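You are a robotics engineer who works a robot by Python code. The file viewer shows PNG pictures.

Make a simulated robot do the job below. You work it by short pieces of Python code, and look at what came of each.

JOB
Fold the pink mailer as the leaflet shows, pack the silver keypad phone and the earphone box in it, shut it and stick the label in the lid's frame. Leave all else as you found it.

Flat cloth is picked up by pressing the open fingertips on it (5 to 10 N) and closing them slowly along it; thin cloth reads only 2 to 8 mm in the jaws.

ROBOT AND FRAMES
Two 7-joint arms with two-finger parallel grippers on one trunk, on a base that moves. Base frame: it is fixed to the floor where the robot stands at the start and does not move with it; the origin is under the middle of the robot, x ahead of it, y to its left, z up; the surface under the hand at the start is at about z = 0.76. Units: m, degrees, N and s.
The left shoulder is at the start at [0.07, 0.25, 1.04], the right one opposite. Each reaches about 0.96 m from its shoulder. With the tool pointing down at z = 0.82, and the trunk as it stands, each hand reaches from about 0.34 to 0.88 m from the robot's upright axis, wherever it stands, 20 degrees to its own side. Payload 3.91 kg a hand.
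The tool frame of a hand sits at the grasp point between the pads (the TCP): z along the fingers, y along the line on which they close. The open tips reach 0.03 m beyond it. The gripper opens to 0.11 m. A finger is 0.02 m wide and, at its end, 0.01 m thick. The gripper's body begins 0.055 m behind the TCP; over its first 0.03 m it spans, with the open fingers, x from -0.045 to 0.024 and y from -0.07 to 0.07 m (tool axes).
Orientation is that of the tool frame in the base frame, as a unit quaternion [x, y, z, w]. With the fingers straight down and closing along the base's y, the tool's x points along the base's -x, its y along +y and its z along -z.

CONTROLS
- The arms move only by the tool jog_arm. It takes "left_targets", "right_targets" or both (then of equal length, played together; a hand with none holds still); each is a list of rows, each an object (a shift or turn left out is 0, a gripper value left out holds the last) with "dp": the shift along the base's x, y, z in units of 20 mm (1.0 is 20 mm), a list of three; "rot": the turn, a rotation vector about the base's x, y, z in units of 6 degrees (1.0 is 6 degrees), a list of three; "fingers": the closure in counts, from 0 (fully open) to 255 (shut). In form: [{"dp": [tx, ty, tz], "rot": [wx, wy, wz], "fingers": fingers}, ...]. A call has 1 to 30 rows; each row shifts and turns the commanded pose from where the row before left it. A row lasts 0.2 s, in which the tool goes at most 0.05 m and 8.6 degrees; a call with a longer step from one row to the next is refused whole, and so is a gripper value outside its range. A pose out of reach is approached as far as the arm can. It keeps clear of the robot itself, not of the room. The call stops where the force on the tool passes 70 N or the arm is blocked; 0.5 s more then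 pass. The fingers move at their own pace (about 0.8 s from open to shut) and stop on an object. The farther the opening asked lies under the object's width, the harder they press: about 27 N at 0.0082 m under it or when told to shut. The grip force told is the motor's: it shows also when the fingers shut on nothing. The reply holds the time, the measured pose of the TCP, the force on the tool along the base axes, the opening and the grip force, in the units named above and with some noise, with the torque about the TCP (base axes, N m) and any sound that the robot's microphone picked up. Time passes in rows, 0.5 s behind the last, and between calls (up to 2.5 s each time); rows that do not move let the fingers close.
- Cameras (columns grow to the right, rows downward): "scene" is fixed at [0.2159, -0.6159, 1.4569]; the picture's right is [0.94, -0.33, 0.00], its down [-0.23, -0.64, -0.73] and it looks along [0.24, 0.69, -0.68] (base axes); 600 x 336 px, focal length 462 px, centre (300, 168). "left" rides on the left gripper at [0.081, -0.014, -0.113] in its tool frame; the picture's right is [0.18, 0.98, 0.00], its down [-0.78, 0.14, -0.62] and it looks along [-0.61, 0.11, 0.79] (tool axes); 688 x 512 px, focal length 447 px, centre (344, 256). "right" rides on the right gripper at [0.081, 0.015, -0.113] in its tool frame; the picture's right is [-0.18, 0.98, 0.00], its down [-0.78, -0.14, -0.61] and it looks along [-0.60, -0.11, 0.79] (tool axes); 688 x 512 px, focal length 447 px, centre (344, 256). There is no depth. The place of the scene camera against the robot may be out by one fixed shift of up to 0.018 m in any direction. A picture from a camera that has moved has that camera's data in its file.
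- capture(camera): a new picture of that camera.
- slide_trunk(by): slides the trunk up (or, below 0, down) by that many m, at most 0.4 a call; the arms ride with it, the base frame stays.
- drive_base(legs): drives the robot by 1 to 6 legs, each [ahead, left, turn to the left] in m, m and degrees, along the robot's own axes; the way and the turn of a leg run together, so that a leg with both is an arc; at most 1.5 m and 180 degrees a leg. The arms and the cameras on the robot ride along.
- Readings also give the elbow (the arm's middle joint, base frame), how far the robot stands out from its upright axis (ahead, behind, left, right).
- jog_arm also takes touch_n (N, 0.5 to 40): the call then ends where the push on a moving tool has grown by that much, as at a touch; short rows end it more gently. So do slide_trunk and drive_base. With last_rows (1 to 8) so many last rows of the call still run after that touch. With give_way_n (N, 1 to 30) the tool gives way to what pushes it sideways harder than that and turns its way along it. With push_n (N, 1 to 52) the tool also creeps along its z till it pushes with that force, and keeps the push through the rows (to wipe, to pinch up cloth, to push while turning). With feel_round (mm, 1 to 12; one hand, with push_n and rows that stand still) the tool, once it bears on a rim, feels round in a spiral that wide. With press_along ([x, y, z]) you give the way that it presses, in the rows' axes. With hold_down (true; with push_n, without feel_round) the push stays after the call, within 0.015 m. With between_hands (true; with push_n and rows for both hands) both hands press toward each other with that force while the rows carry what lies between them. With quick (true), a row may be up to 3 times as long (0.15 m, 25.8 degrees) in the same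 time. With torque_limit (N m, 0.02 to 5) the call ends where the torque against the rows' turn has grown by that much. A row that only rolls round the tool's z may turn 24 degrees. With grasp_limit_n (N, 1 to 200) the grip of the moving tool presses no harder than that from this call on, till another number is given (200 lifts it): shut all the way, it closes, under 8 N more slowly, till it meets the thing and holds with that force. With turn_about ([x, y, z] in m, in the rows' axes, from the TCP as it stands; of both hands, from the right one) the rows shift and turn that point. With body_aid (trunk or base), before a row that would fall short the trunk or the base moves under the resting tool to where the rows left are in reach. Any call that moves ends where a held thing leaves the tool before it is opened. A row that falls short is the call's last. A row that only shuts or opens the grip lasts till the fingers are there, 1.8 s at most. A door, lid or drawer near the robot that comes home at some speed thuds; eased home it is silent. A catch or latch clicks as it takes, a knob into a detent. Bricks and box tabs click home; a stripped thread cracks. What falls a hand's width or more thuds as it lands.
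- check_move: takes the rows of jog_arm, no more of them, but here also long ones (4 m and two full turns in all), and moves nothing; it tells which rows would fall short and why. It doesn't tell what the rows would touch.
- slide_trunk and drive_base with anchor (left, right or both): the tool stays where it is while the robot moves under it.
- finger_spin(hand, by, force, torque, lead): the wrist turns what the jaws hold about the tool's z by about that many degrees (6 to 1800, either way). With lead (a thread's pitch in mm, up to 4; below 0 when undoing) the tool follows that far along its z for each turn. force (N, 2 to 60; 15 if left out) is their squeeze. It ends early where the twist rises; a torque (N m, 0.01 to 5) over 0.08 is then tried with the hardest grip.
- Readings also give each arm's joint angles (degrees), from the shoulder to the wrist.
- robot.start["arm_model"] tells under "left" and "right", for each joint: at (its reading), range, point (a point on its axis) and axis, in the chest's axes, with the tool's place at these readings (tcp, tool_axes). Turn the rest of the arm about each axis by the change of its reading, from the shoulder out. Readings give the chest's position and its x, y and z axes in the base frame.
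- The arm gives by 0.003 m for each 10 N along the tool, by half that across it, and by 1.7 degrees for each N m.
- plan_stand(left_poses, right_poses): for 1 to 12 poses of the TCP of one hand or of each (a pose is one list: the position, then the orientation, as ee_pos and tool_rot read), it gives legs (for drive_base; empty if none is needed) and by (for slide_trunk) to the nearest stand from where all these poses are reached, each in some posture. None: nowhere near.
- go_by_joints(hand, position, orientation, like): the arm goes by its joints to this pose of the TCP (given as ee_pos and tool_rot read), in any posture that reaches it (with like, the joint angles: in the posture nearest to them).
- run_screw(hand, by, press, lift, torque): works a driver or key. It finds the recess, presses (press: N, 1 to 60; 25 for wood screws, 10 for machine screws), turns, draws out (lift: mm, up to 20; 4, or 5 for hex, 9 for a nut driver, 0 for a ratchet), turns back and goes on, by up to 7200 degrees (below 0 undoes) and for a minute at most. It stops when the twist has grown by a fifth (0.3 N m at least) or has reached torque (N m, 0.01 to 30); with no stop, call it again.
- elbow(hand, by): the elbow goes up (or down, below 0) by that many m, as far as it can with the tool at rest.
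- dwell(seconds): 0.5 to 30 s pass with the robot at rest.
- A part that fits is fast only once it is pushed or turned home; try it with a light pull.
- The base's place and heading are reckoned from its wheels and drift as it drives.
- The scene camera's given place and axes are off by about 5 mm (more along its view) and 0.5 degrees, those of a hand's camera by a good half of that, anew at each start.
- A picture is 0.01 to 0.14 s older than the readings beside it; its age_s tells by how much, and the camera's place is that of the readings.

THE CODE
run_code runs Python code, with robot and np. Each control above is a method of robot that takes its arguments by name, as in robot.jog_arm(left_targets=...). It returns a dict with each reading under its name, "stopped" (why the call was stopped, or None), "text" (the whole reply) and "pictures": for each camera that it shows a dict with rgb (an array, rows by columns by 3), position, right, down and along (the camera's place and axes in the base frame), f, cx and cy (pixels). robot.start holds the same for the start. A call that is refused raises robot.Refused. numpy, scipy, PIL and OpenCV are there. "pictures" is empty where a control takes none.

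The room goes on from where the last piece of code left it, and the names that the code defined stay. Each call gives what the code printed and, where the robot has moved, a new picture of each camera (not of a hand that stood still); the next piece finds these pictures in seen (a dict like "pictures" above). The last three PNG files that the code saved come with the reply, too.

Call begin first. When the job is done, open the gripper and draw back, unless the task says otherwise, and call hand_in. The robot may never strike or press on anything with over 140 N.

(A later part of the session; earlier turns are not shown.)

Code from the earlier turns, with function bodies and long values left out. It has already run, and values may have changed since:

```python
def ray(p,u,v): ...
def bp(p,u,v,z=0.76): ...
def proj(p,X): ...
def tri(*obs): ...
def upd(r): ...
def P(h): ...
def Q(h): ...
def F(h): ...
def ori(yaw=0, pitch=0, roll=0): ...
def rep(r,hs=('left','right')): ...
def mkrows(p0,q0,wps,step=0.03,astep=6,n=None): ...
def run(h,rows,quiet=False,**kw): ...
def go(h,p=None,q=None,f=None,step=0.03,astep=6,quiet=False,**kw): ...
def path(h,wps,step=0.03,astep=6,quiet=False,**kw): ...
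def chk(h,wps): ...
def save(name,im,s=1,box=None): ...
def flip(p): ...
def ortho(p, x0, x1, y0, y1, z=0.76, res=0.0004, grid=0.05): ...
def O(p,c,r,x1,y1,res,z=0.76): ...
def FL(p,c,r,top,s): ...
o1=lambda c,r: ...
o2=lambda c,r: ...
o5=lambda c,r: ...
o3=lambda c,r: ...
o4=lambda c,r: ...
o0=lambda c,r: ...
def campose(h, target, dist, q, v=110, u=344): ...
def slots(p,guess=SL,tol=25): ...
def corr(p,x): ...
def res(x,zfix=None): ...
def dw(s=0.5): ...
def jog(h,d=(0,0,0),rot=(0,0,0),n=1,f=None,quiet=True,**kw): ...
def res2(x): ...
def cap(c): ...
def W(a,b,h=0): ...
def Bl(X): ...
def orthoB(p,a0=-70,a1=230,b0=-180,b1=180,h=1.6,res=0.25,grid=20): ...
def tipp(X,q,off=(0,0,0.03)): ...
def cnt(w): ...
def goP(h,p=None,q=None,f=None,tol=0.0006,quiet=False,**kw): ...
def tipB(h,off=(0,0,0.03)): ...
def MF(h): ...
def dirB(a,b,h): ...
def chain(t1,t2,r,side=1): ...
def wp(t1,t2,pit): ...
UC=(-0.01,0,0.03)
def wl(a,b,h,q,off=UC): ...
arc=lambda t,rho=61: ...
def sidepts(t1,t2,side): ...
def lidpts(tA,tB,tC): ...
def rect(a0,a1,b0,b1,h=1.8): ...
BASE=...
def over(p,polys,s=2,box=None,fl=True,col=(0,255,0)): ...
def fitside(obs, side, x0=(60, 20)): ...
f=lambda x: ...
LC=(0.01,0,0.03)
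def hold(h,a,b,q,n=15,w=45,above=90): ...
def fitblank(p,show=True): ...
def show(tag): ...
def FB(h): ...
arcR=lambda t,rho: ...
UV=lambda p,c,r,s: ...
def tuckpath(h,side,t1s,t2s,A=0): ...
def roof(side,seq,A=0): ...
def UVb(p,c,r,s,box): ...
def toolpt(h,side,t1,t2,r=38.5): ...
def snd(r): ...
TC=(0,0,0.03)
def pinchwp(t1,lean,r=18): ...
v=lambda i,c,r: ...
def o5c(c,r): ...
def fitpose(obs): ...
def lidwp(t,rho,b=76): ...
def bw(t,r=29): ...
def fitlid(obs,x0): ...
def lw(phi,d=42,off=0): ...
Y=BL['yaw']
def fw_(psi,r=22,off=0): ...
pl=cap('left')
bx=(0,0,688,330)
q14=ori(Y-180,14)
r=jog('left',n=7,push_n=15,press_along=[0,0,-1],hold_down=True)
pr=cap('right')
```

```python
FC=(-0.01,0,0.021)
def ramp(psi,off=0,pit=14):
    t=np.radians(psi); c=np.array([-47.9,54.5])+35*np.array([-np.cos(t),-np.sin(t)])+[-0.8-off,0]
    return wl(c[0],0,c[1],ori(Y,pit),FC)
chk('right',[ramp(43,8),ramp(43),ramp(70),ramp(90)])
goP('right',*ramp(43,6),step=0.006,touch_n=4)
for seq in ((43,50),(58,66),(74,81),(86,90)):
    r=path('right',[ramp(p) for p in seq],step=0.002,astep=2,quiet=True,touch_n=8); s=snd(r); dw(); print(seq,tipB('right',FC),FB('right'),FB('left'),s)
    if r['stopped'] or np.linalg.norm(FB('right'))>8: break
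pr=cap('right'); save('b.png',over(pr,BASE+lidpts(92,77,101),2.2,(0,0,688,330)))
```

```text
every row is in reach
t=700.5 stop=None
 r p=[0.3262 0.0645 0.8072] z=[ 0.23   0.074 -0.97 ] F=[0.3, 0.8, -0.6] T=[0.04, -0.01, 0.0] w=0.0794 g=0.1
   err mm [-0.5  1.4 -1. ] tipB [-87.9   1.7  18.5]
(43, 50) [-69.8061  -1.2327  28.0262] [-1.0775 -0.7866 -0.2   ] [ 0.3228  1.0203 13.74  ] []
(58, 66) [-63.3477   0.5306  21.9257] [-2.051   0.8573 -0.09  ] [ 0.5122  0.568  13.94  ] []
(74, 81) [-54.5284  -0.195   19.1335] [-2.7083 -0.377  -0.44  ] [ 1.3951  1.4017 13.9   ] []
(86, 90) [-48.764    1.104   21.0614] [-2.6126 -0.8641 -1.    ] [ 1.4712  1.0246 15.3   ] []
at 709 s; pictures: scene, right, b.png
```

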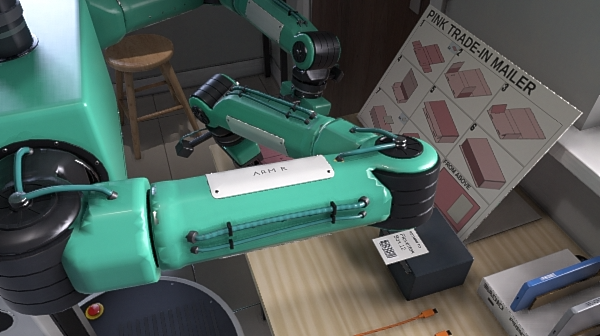

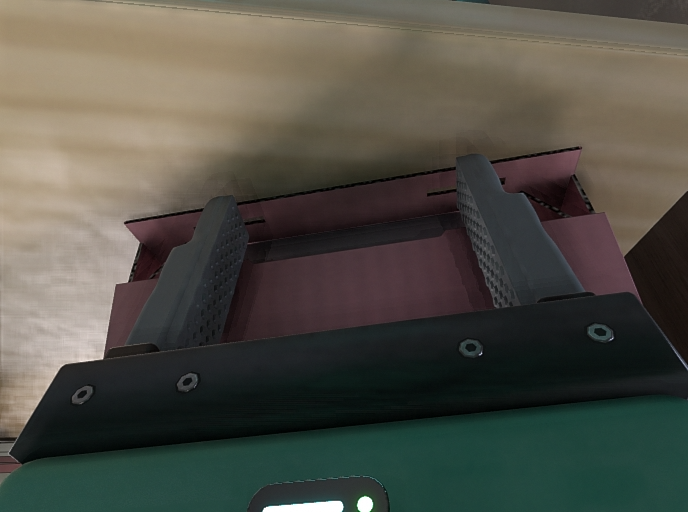

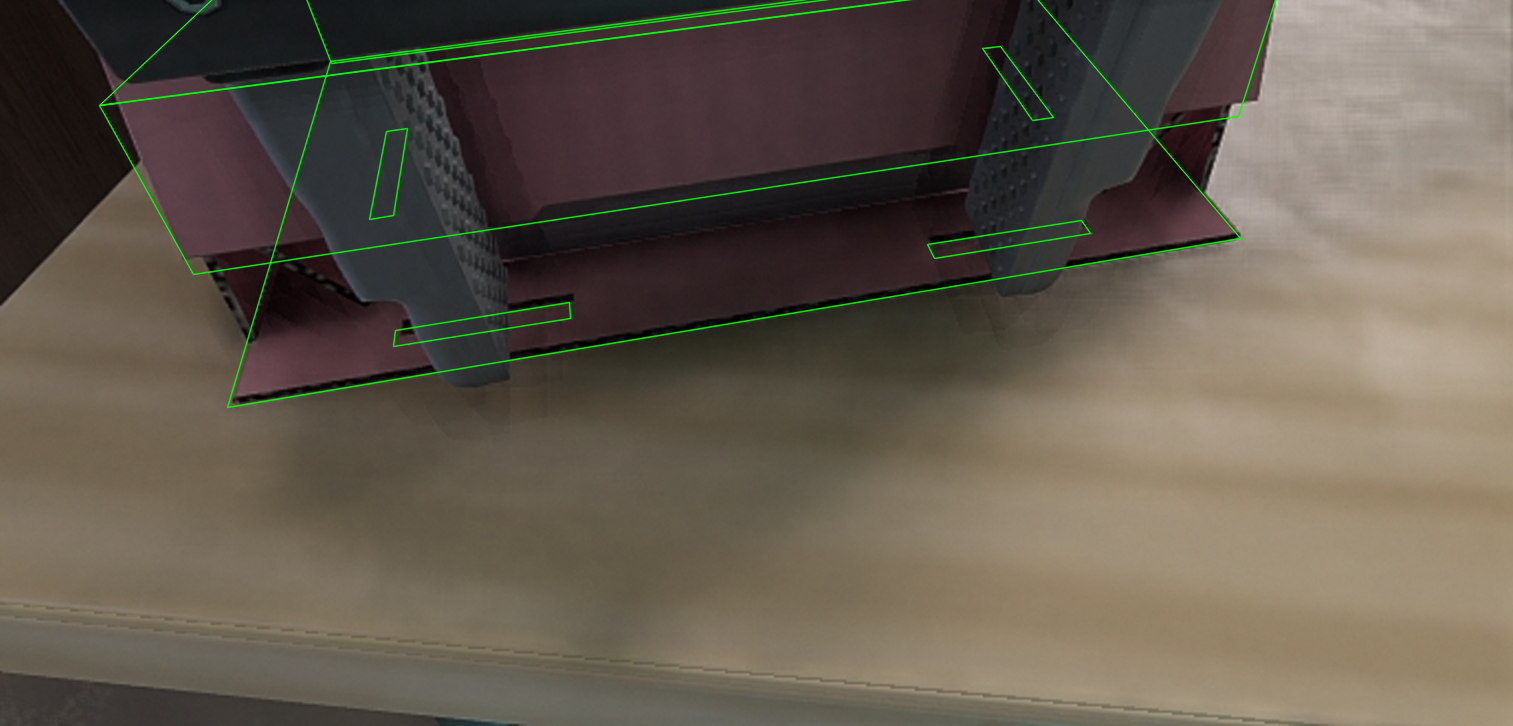

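```python
r=dw(0.5)
print(P('left'),P('right'))
print(tipB('left',TC),tipB('right',TC))
pl=cap('left');pr=cap('right');ps=cap('scene')
save('l.png',flip(pl),1);save('r.png',flip(pr),1);save('s.png',ps['rgb'],2)
```

```text
[0.4759 0.1078 0.8249] [0.3567 0.0731 0.7987]
[53.4218  0.5778 36.1961] [-56.3512   1.0515   9.9514]
at 710 s; pictures: scene, l.png, r.png, s.png
```

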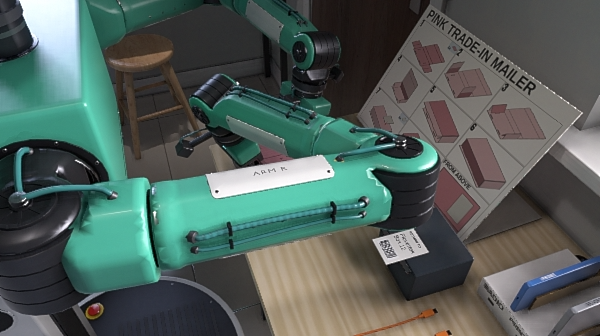

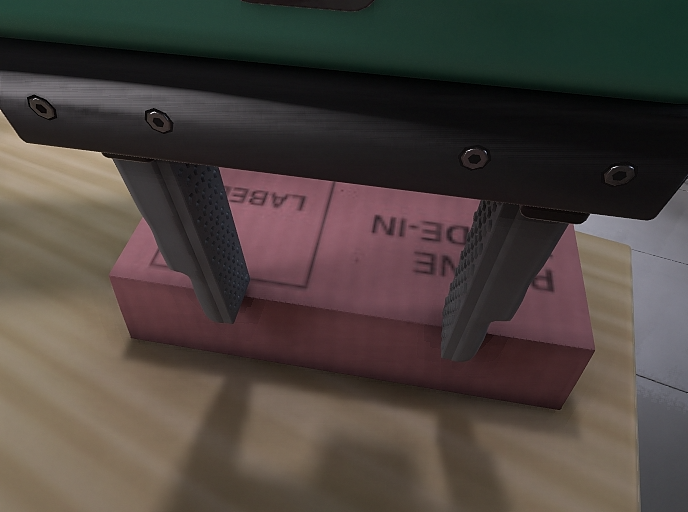

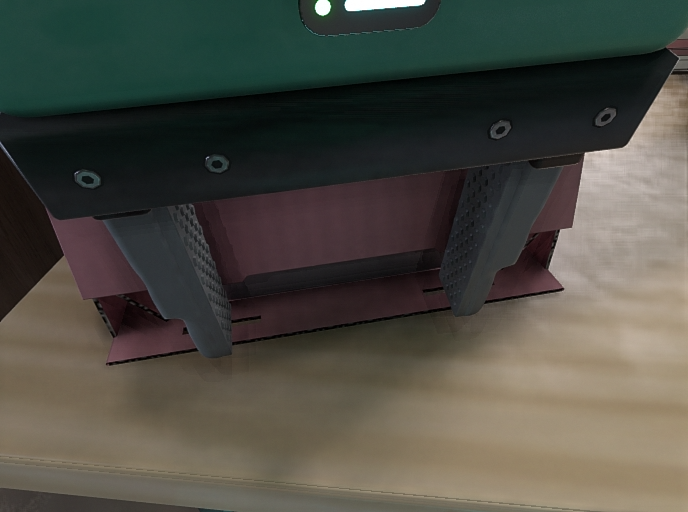

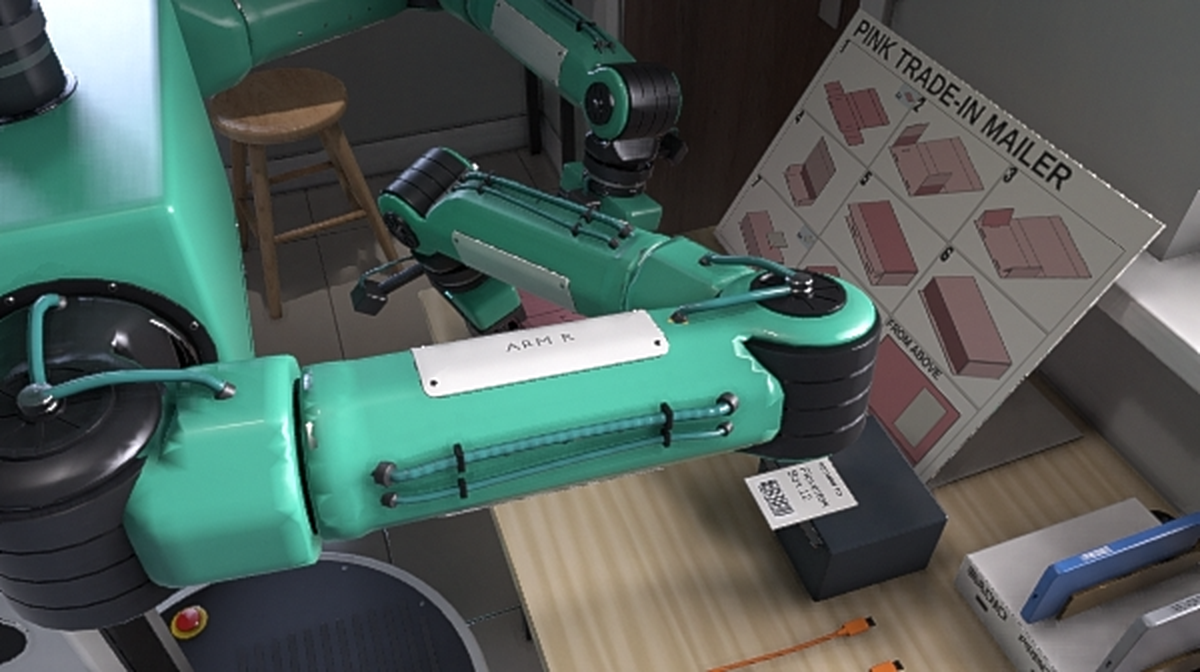

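```python
print(FB('left'),FB('right'))
print(BASE)
save('r.png',flip(pr),2.4,(30,150,630,400))
im=over(pr,BASE+lidpts(92,74,102),s=2.4,box=(58,112,658,362)); save('r2.png',im)
```

```text
[ 1.603   0.8709 15.48  ] [-2.6061 -1.3354 -0.72  ]
[[[-58, -88.5, 1.8], [-58, 88.5, 1.8], [49, 88.5, 1.8], [49, -88.5, 1.8]], [[-15, 66.7, 1.8], [-15, 71.3, 1.8], [15, 71.3, 1.8], [15, 66.7, 1.8]], [[-15, -71.3, 1.8], [-15, -66.7, 1.8], [15, -66.7, 1.8], [15, -71.3, 1.8]], [[-50.6, 33, 1.8], [-50.6, 63, 1.8], [-46.8, 63, 1.8], [-46.8, 33, 1.8]], [[-50.6, -63, 1.8], [-50.6, -33, 1.8], [-46.8, -33, 1.8], [-46.8, -63, 1.8]]]
at 710 s; pictures: r.png, r2.png
```

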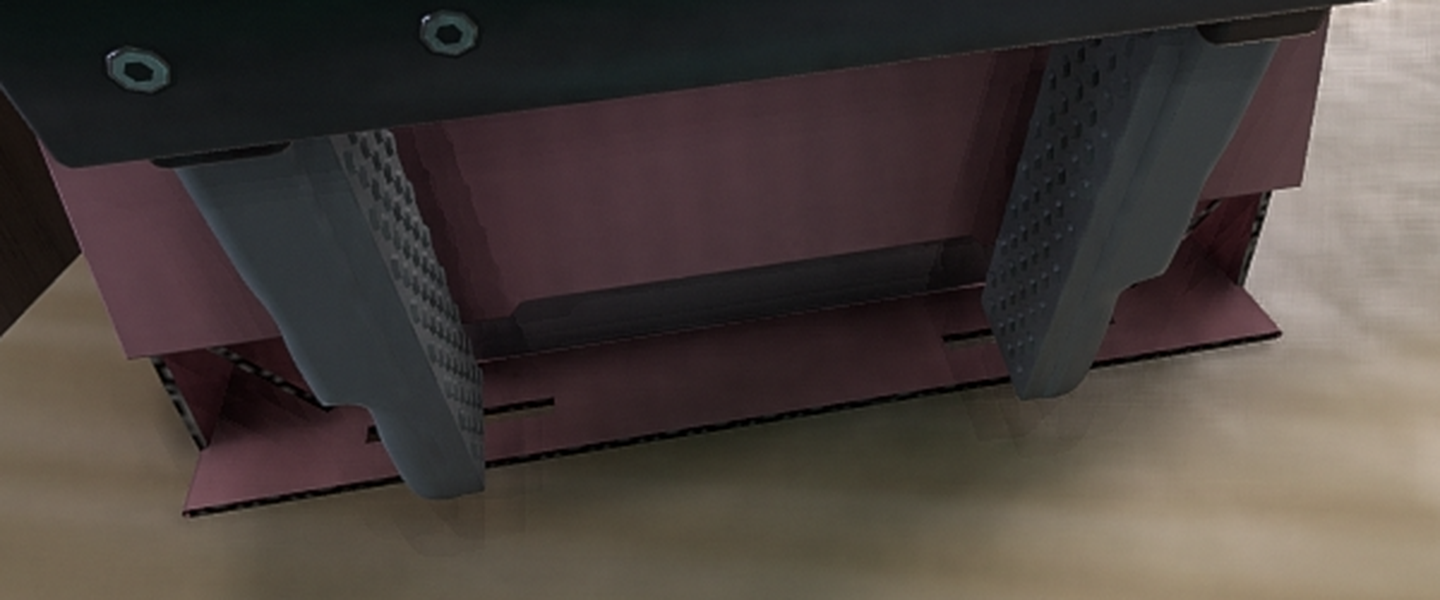

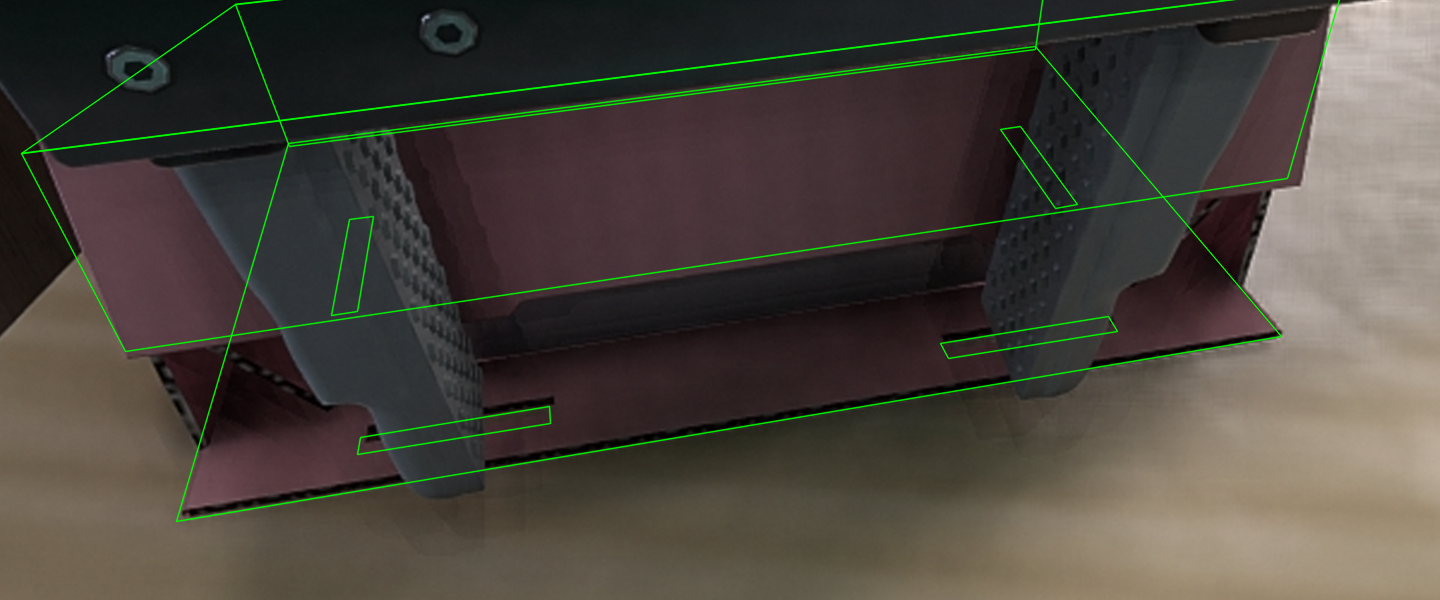

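```python
q=ori(Y,14)
r=go('right',*wl(-47.6,1,21,q,FC),quiet=True); r=dw(0.7); print(tipB('right',FC),FB('right'),snd(r))
r=go('right',*wl(-58,1,21,q,FC),step=0.004,quiet=True)
r=go('right',*wl(-75,0,21,q,FC),step=0.008,quiet=True); dw(0.7); print(tipB('right',FC),FB('right'),FB('left'))
pr=cap('right');pl=cap('left')
save('r.png',flip(pr),2,(0,100,688,420))
save('l.png',flip(pl),2,(0,140,688,460))
```

```text
[-47.7417   0.8441  19.7369] [-2.2969  0.273  -0.8   ] []
[-76.1206  -1.2156  23.5084] [-0.027   0.0497  0.25  ] [ 0.9578  0.7698 15.7   ]
at 714 s; pictures: scene, right, r.png, l.png
```

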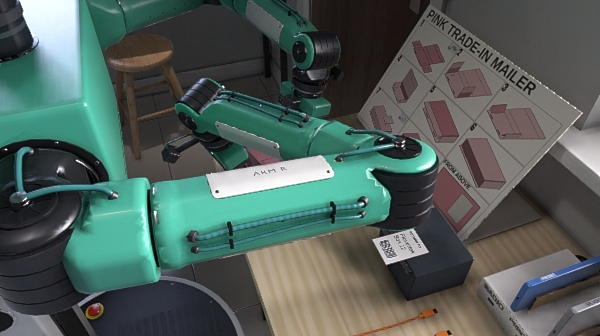

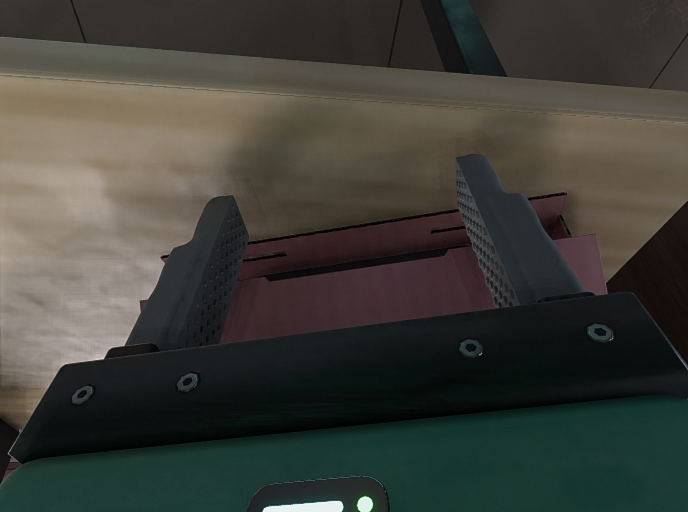

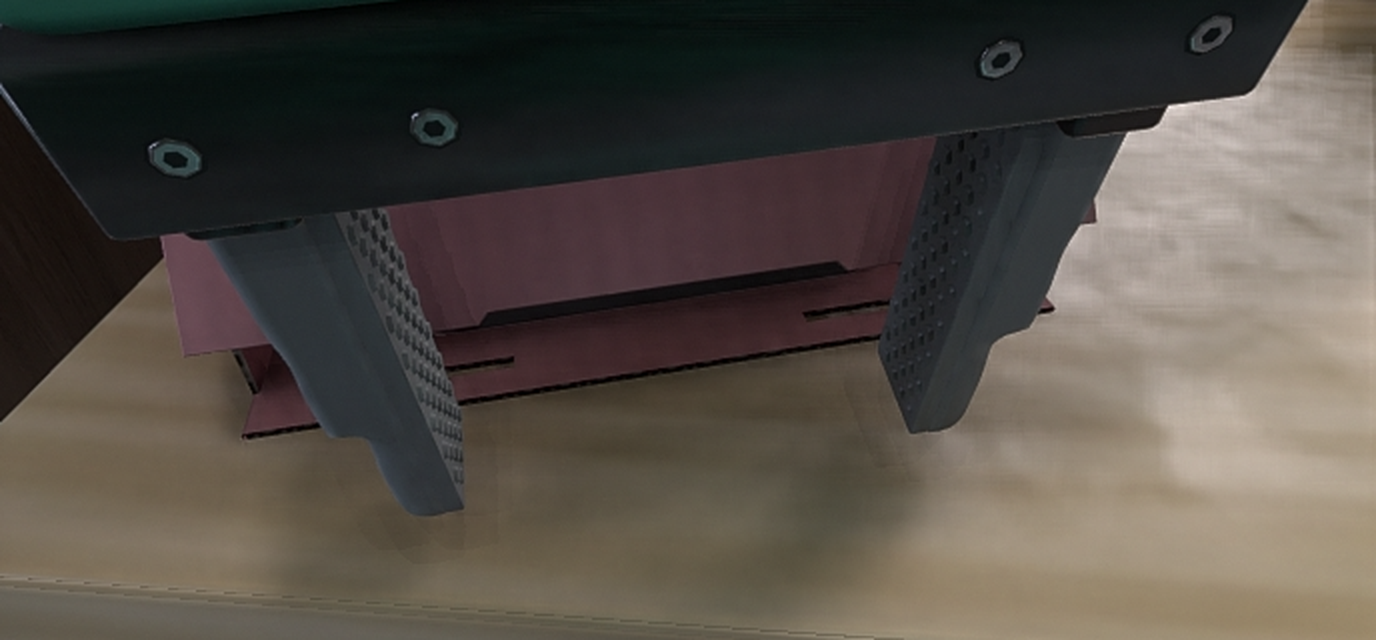

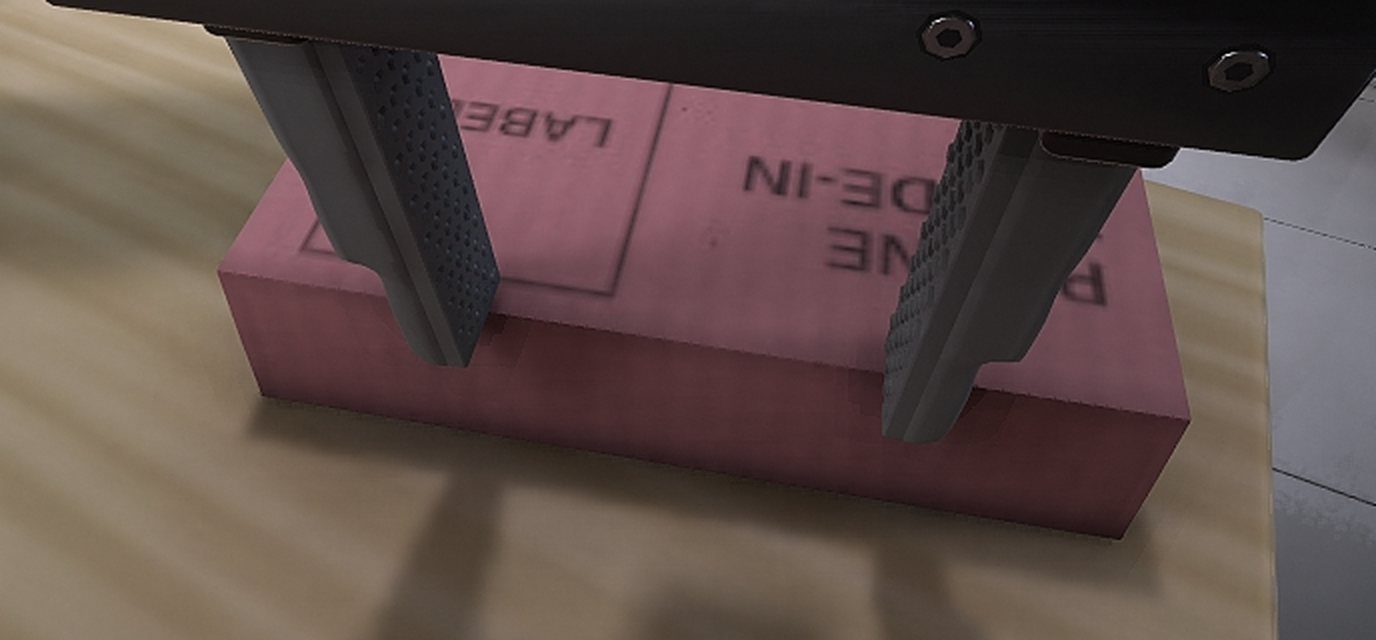

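```python
ql=ori(Y-180,22)
r=jog('left',(0,0,0.012),n=4)
r=path('left',[wl(58,0,62,ql,LC)+(cnt(90),),wl(14,0,62,ql,LC)],step=0.015,quiet=True)
print(tipB('left',LC),FB('left'))
r=go('left',*wl(13,0,40,ql,LC),step=0.003,quiet=True); dw(0.7)
print(tipB('left',LC),FB('left'),snd(r))
pr=cap('right');pl=cap('left')
save('r.png',flip(pr),2,(0,100,688,420))
save('l.png',flip(pl),2,(0,140,688,460))
```

```text
[16.0421 -0.3995 63.5338] [ 0.7104 -0.4188 -0.3   ]
[13.4766  1.1706 36.1437] [0.4748 0.0889 1.17  ] []
at 719 s; pictures: scene, left, r.png, l.png
```

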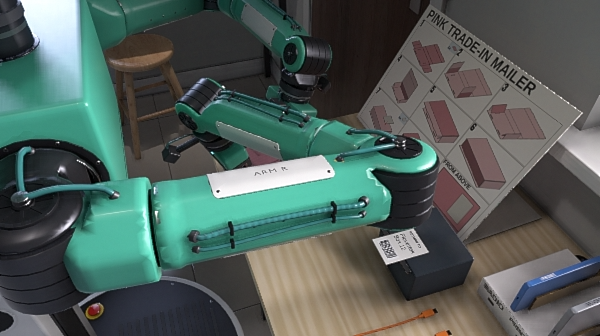

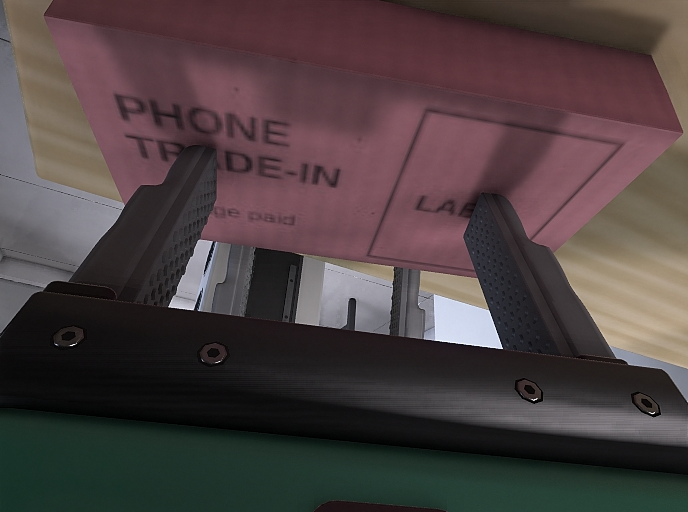

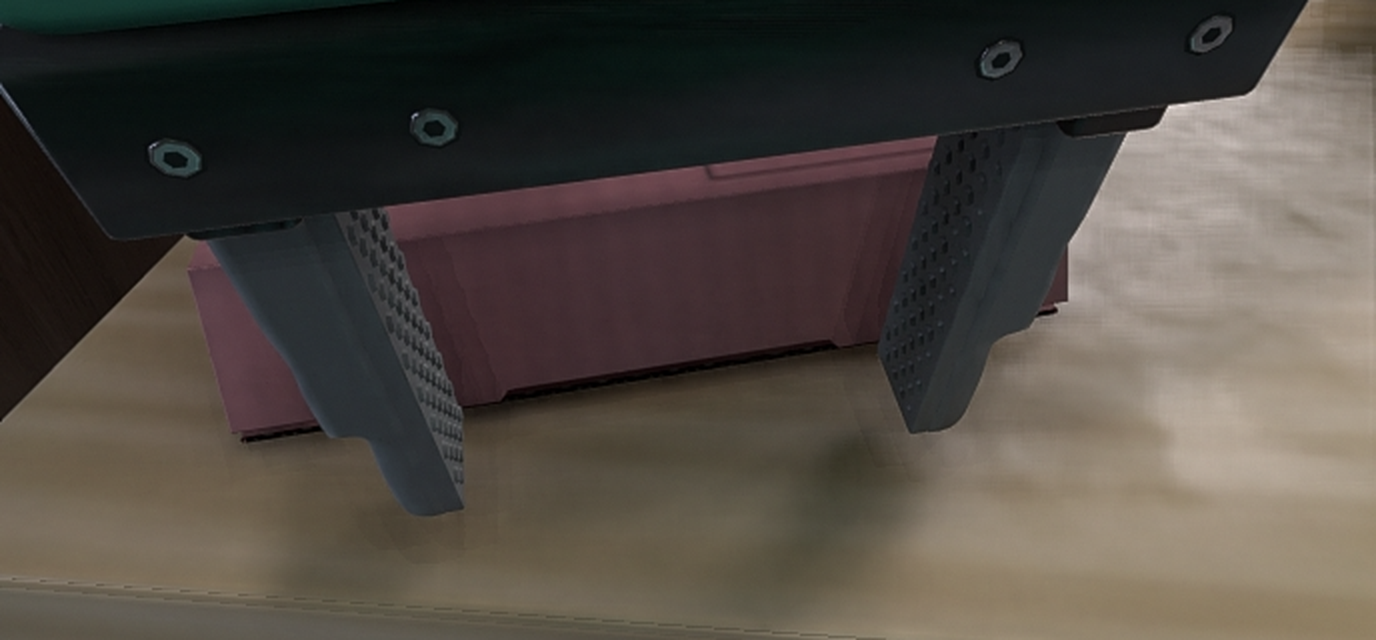

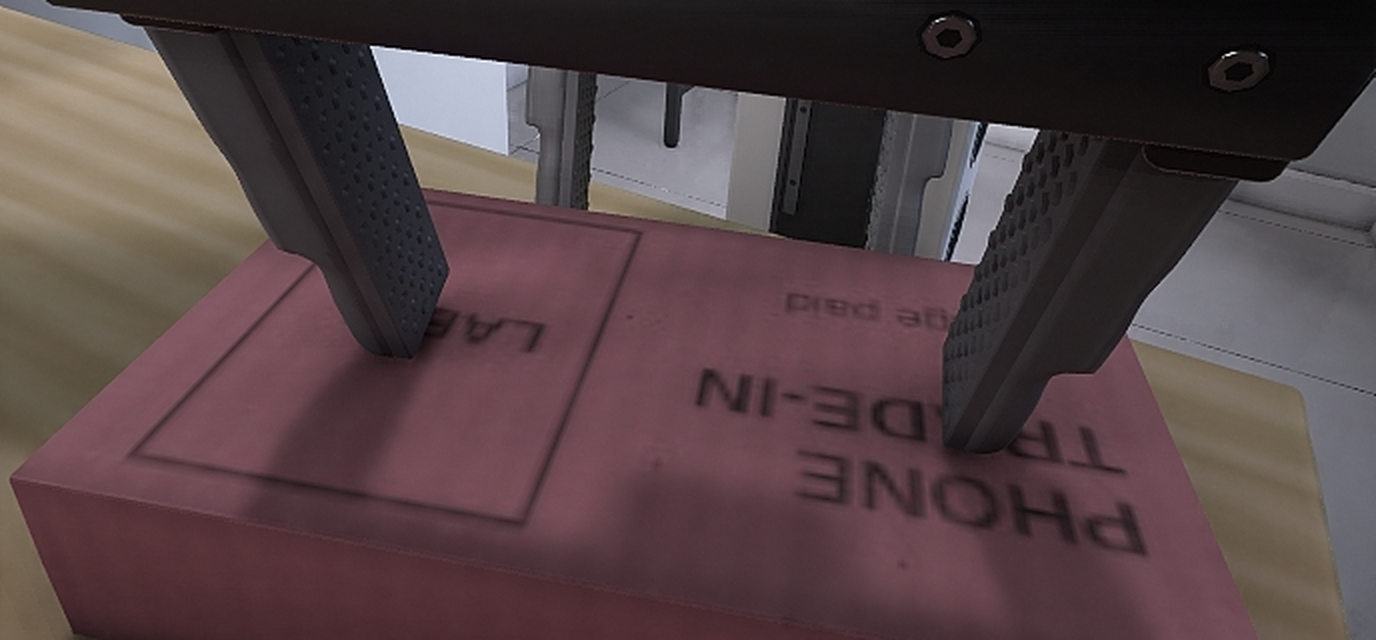

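```python
def enh(im,g=0.6): return (255*(im/255.)**g).astype(np.uint8)
f=flip(pr)
save('r.png',enh(f),7,(100,260,290,340))
save('r2.png',enh(f),7,(380,215,570,295))
obs=[(pr,'El',*UV(pr,232/2,432/2+100,1)),(pr,'Er',*UV(pr,1068/2,301/2+100,1)),(pr,'Cl',*UV(pr,189/2,269/2+100,1))]
print(fitlid(obs,[92,86,80]))
```

```text
(array([85.4429, 94.2242, 63.8695]), array([ 1.5229, -0.0005,  0.8672,  0.7562, -0.3354, -0.9404]))
at 719 s; pictures: r.png, r2.png
```

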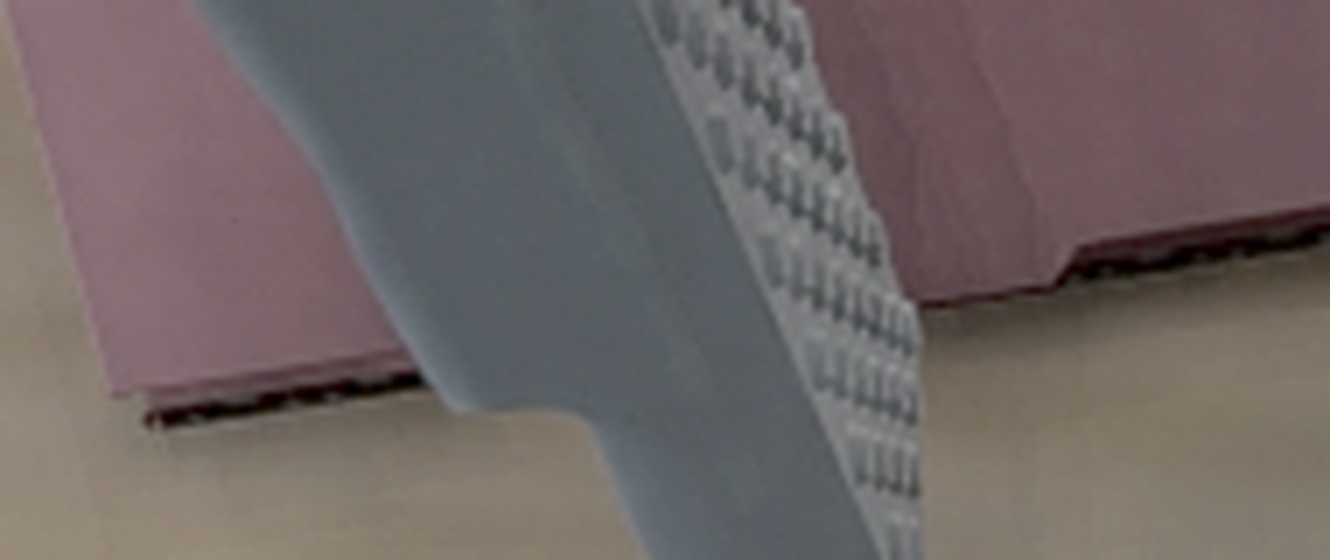

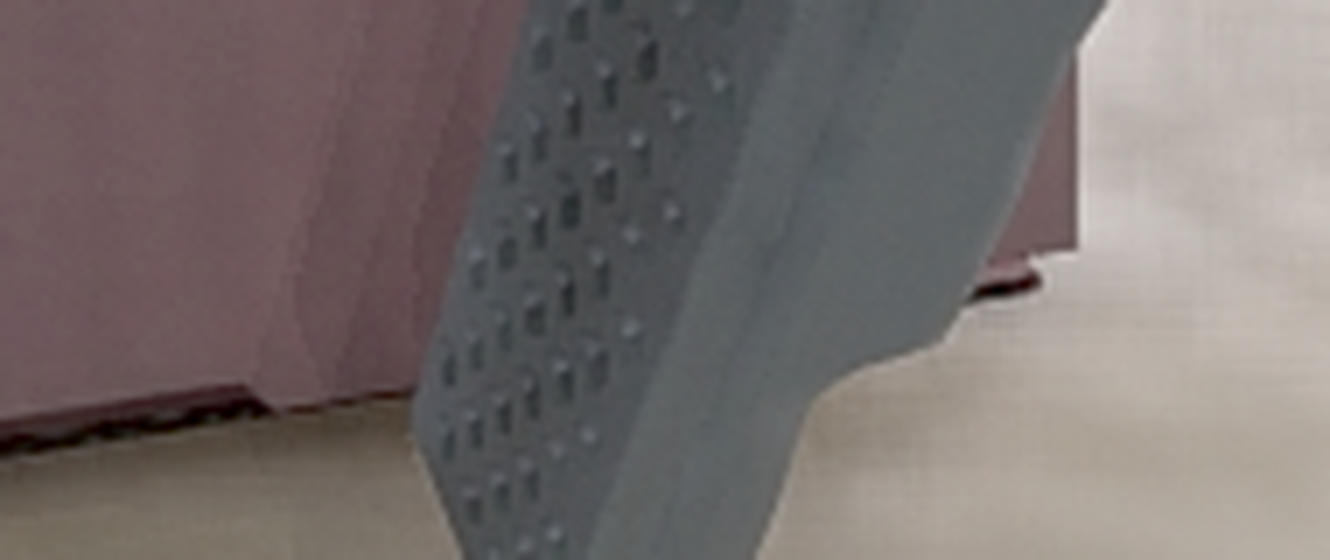

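```python
q0=ori(Y,14); q1=ori(Y+90,35)
wps=[wl(-95,0,40,q0,TC)+(cnt(110),),wl(-95,-110,60,ori(Y+30,25),TC),wl(-30,-140,50,ori(Y+80,35),TC),wl(0,-125,18,q1,TC)]
print(chk('right',wps))
```

```text
right hand would fall short: row 2 (row 2: joint 4 at its end (1 is at the shoulder); short by 0.021 m and 5.0 degrees; another posture of the arm reaches the last pose; with body_aid the robot looks for a place from which the rows are in reach)
{'stopped': None, 'text': 'right hand would fall short: row 2 (row 2: joint 4 at its end (1 is at the shoulder); short by 0.021 m and 5.0 degrees; another posture of the arm reaches the last pose; with body_aid the robot looks for a place from which the rows are in reach)', 'right hand would fall short': 'row 2 (row 2: joint 4 at its end (1 is at the shoulder); short by 0.021 m and 5.0 degrees; another posture of the arm reaches the last pose; with body_aid the robot looks for a place from which the rows are in reach)', 'pictures': {}}
at 719 s; pictures: scene
```

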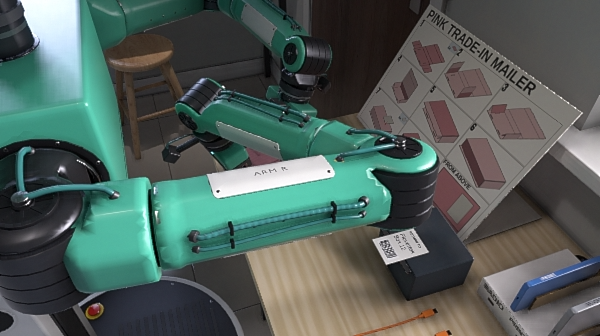

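```python
q0=ori(Y,14); q1=ori(Y+90,15)
wps=[wl(-92,0,40,ori(Y,8),TC)+(cnt(110),),wl(-85,-110,65,ori(Y+20,5),TC),wl(-30,-150,65,ori(Y+70,10),TC),wl(0,-135,50,q1,TC),wl(0,-120,28,q1,TC)]
c=chk('right',wps)
if 'short' not in c['text']:
    r=path('right',wps,step=0.025); dw(0.5)
    pr=cap('right'); save('r.png',enh(flip(pr),0.75),2,(0,120,688,440))
    save('r2.png',over(pr,BASE+lidpts(90,90,72),s=2,box=(0,72,688,392)))
```

```text
every row is in reach
t=723.7 stop=None
 r p=[ 0.4532 -0.0314  0.816 ] z=[-0.071  0.253 -0.965] F=[-0.3, 1.0, 0.0] T=[0.06, -0.04, -0.02] w=0.1094 g=0.0
at 724 s; pictures: scene, right, r.png, r2.png
```

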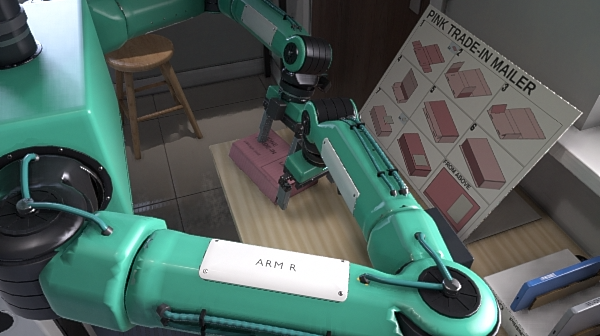

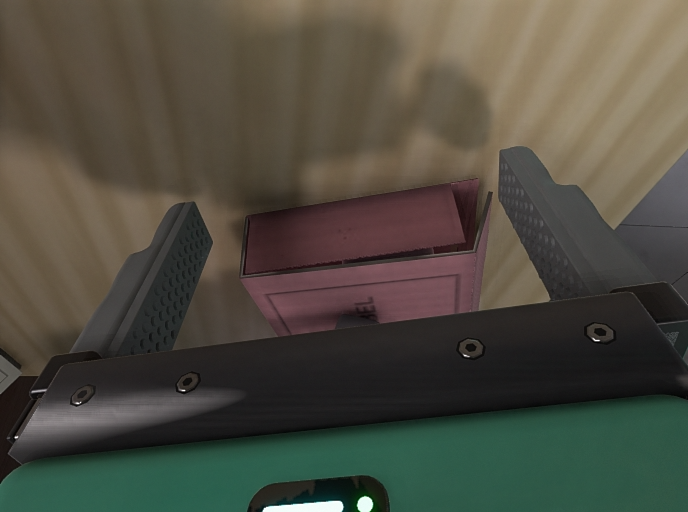

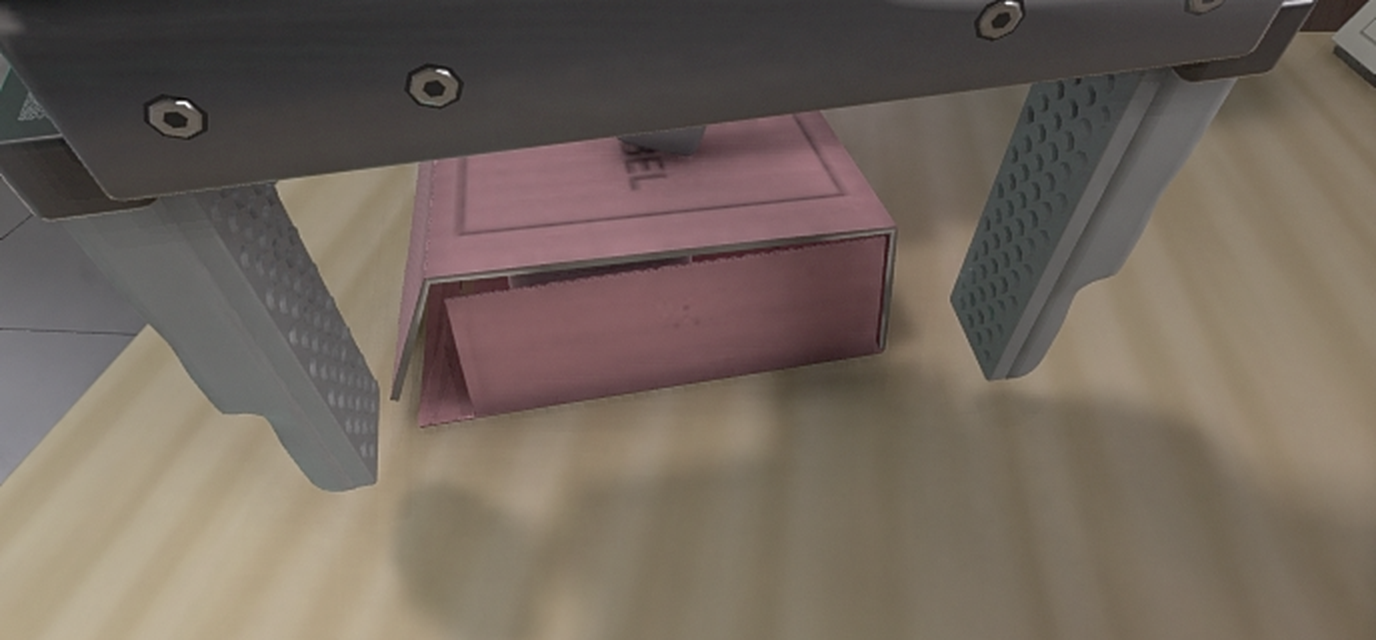

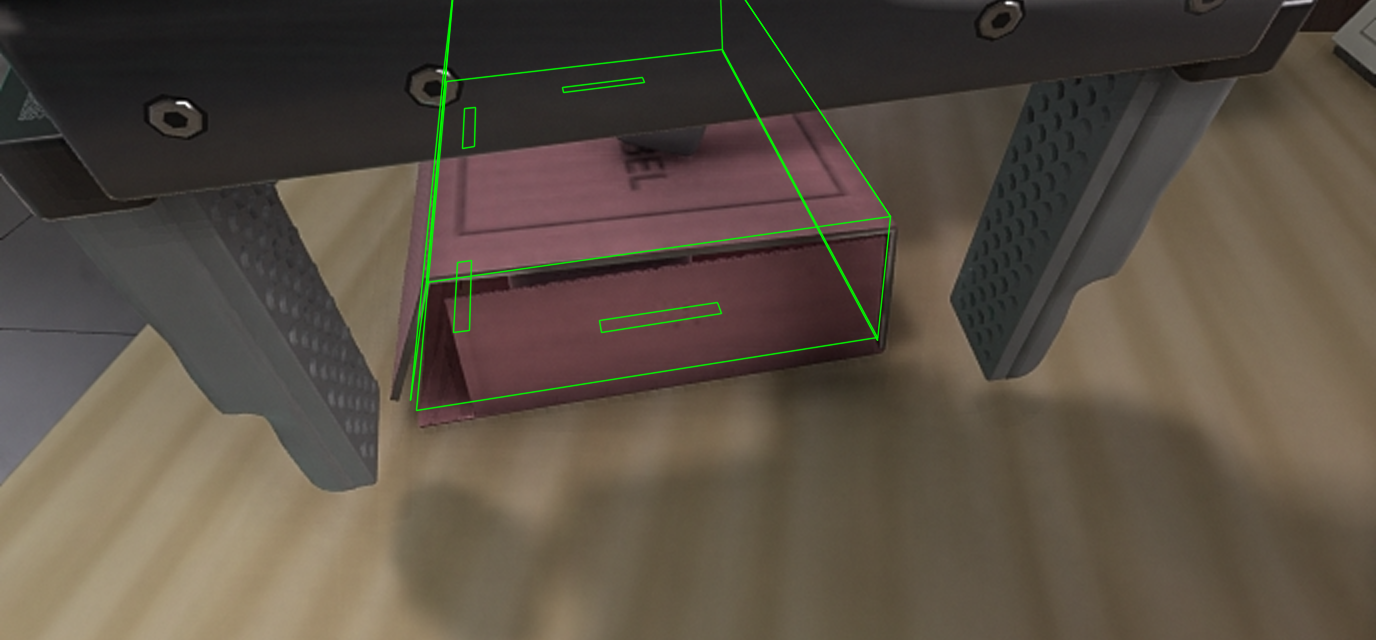

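```python
def onplane(p,u,v,axis,val):
    d=p['along']+p['right']*(u-p['cx'])/p['f']+p['down']*(v-p['cy'])/p['f']
    o=Bl(p['position']); e=Bl(p['position']+d*0.1)-o
    return o+e*(val-o[axis])/e[axis]
box=(180,160,520,300)
save('r.png',enh(flip(pr),0.75),5,(180,220,460,350))
pts={'lip':(420,427),'Abot':(884,352),'B':(895,229),'C':(426,280),'E':(395,400),'swtop':(446,298),'swbot':(473,417)}
for bb in (-88.5,-91):
  for k,(c,r_) in pts.items():
    u,v=UV(pr,c/2,r_/2+120,1); print(bb,k,np.round(onplane(pr,u,v,1,bb),1))
for k,(c,r_) in {'f1':(463,234),'f2':(843,194)}.items():
    u,v=UV(pr,c/2,r_/2+120,1); print(k,np.round(onplane(pr,u,v,2,37),1))
```

```text
-88.5 lip [-58.5 -88.5  -3.2]
-88.5 Abot [ 50.9 -88.5  -3. ]
-88.5 B [ 50.3 -88.5  32.7]
-88.5 C [-48.5 -88.5  36.7]
-88.5 E [-61.9 -88.5   6. ]
-88.5 swtop [-45.6 -88.5  31.6]
-88.5 swbot [-46.6 -88.5  -2.8]
-91 lip [-57.8 -91.   -0.8]
-91 Abot [ 49.8 -91.   -0.6]
-91 B [ 49.1 -91.   34.5]
-91 C [-47.9 -91.   38.5]
-91 E [-61.1 -91.    8.3]
-91 swtop [-45.1 -91.   33.4]
-91 swbot [-46.1 -91.   -0.4]
f1 [-41.4 -73.9  37. ]
f2 [ 41.6 -78.7  37. ]
at 724 s; pictures: r.png
```

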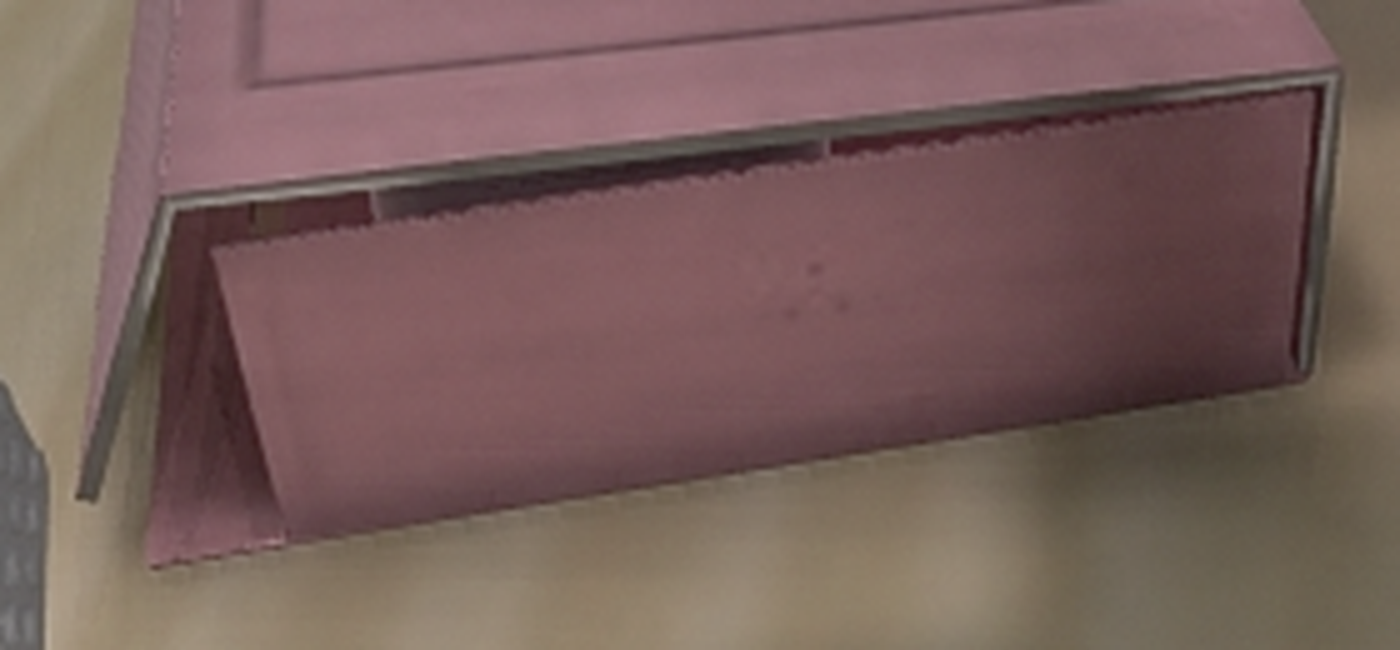

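```python
wps=[wl(0,-135,55,q1,TC),wl(-30,-150,65,ori(Y+70,10),TC),wl(-85,-110,65,ori(Y+20,5),TC),wl(-95,-2,45,ori(Y,8),TC)+(cnt(80),),wl(-88,-2,22,ori(Y,14),UC)]
c=chk('right',wps)
r=path('right',wps,step=0.025)
qH=ori(Y-90,0,-22)
print(qH.as_matrix())
# inner tip edge of rear finger
yd=qH.apply([0,1,0])@dirB(1,0,0); print(yd)
RE=(0,0.030*np.sign(yd),0.03); FE=(0,-0.030*np.sign(yd),0.03)
wl_=[wl(16,0,85,ori(Y-180,18),LC)+(cnt(60),),wl(58,-1,85,qH,RE),wl(58,-1,45,qH,RE)]
c=chk('left',wl_)
```

```text
every row is in reach
t=729.0 stop=None
 r p=[0.3191 0.0566 0.8076] z=[ 0.225  0.068 -0.972] F=[0.1, -0.1, 0.5] T=[0.0, -0.04, 0.0] w=0.0793 g=0.1
[[-0.2838  0.8891 -0.3592]
 [ 0.9589  0.2631 -0.1063]
 [ 0.     -0.3746 -0.9272]]
0.9271838545667874
every row is in reach
at 729 s; pictures: scene, right
```

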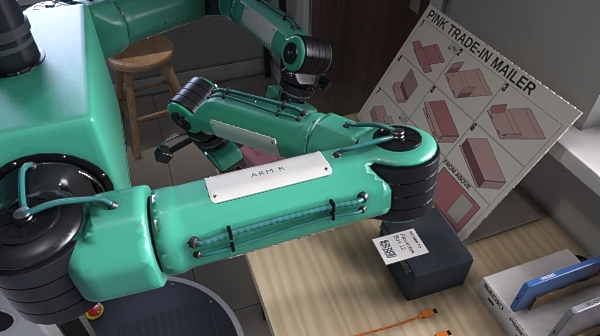

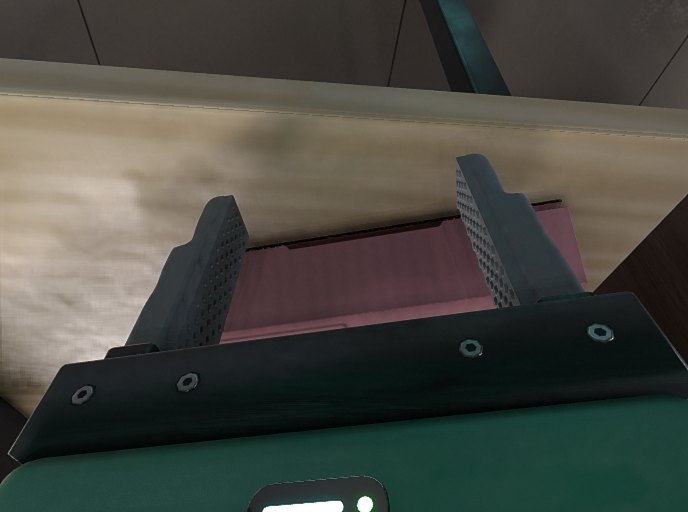

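```python
r=jog('left',(0,0,0.015),n=5)
r=path('left',wl_,step=0.02,astep=5); dw(0.5)
print(tipB('left',RE),tipB('left',FE))
r=goP('left',*wl(57,-1,30,qH,RE),step=0.005,quiet=True); dw(0.5)
print(tipB('left',RE),tipB('left',FE),FB('left'))
pr=cap('right');pl=cap('left')
save('r.png',enh(flip(pr),0.75),2,(0,100,688,420))
save('l.png',enh(flip(pl),0.75),2,(0,140,688,460))
```

```text
t=735.4 stop=None
 l p=[0.4582 0.0989 0.8433] z=[-0.362 -0.109 -0.926] F=[-0.1, -0.1, 0.0] T=[-0.01, -0.05, -0.05] w=0.0604 g=0.0
[57.5814 -3.1022 44.5924] [ 2.0261 -2.6541 67.2511]
[56.5822 -0.5499 29.6886] [ 0.896  -0.1634 52.0246] [ 0.1105 -0.0848  0.22  ]
at 740 s; pictures: scene, left, r.png, l.png
```

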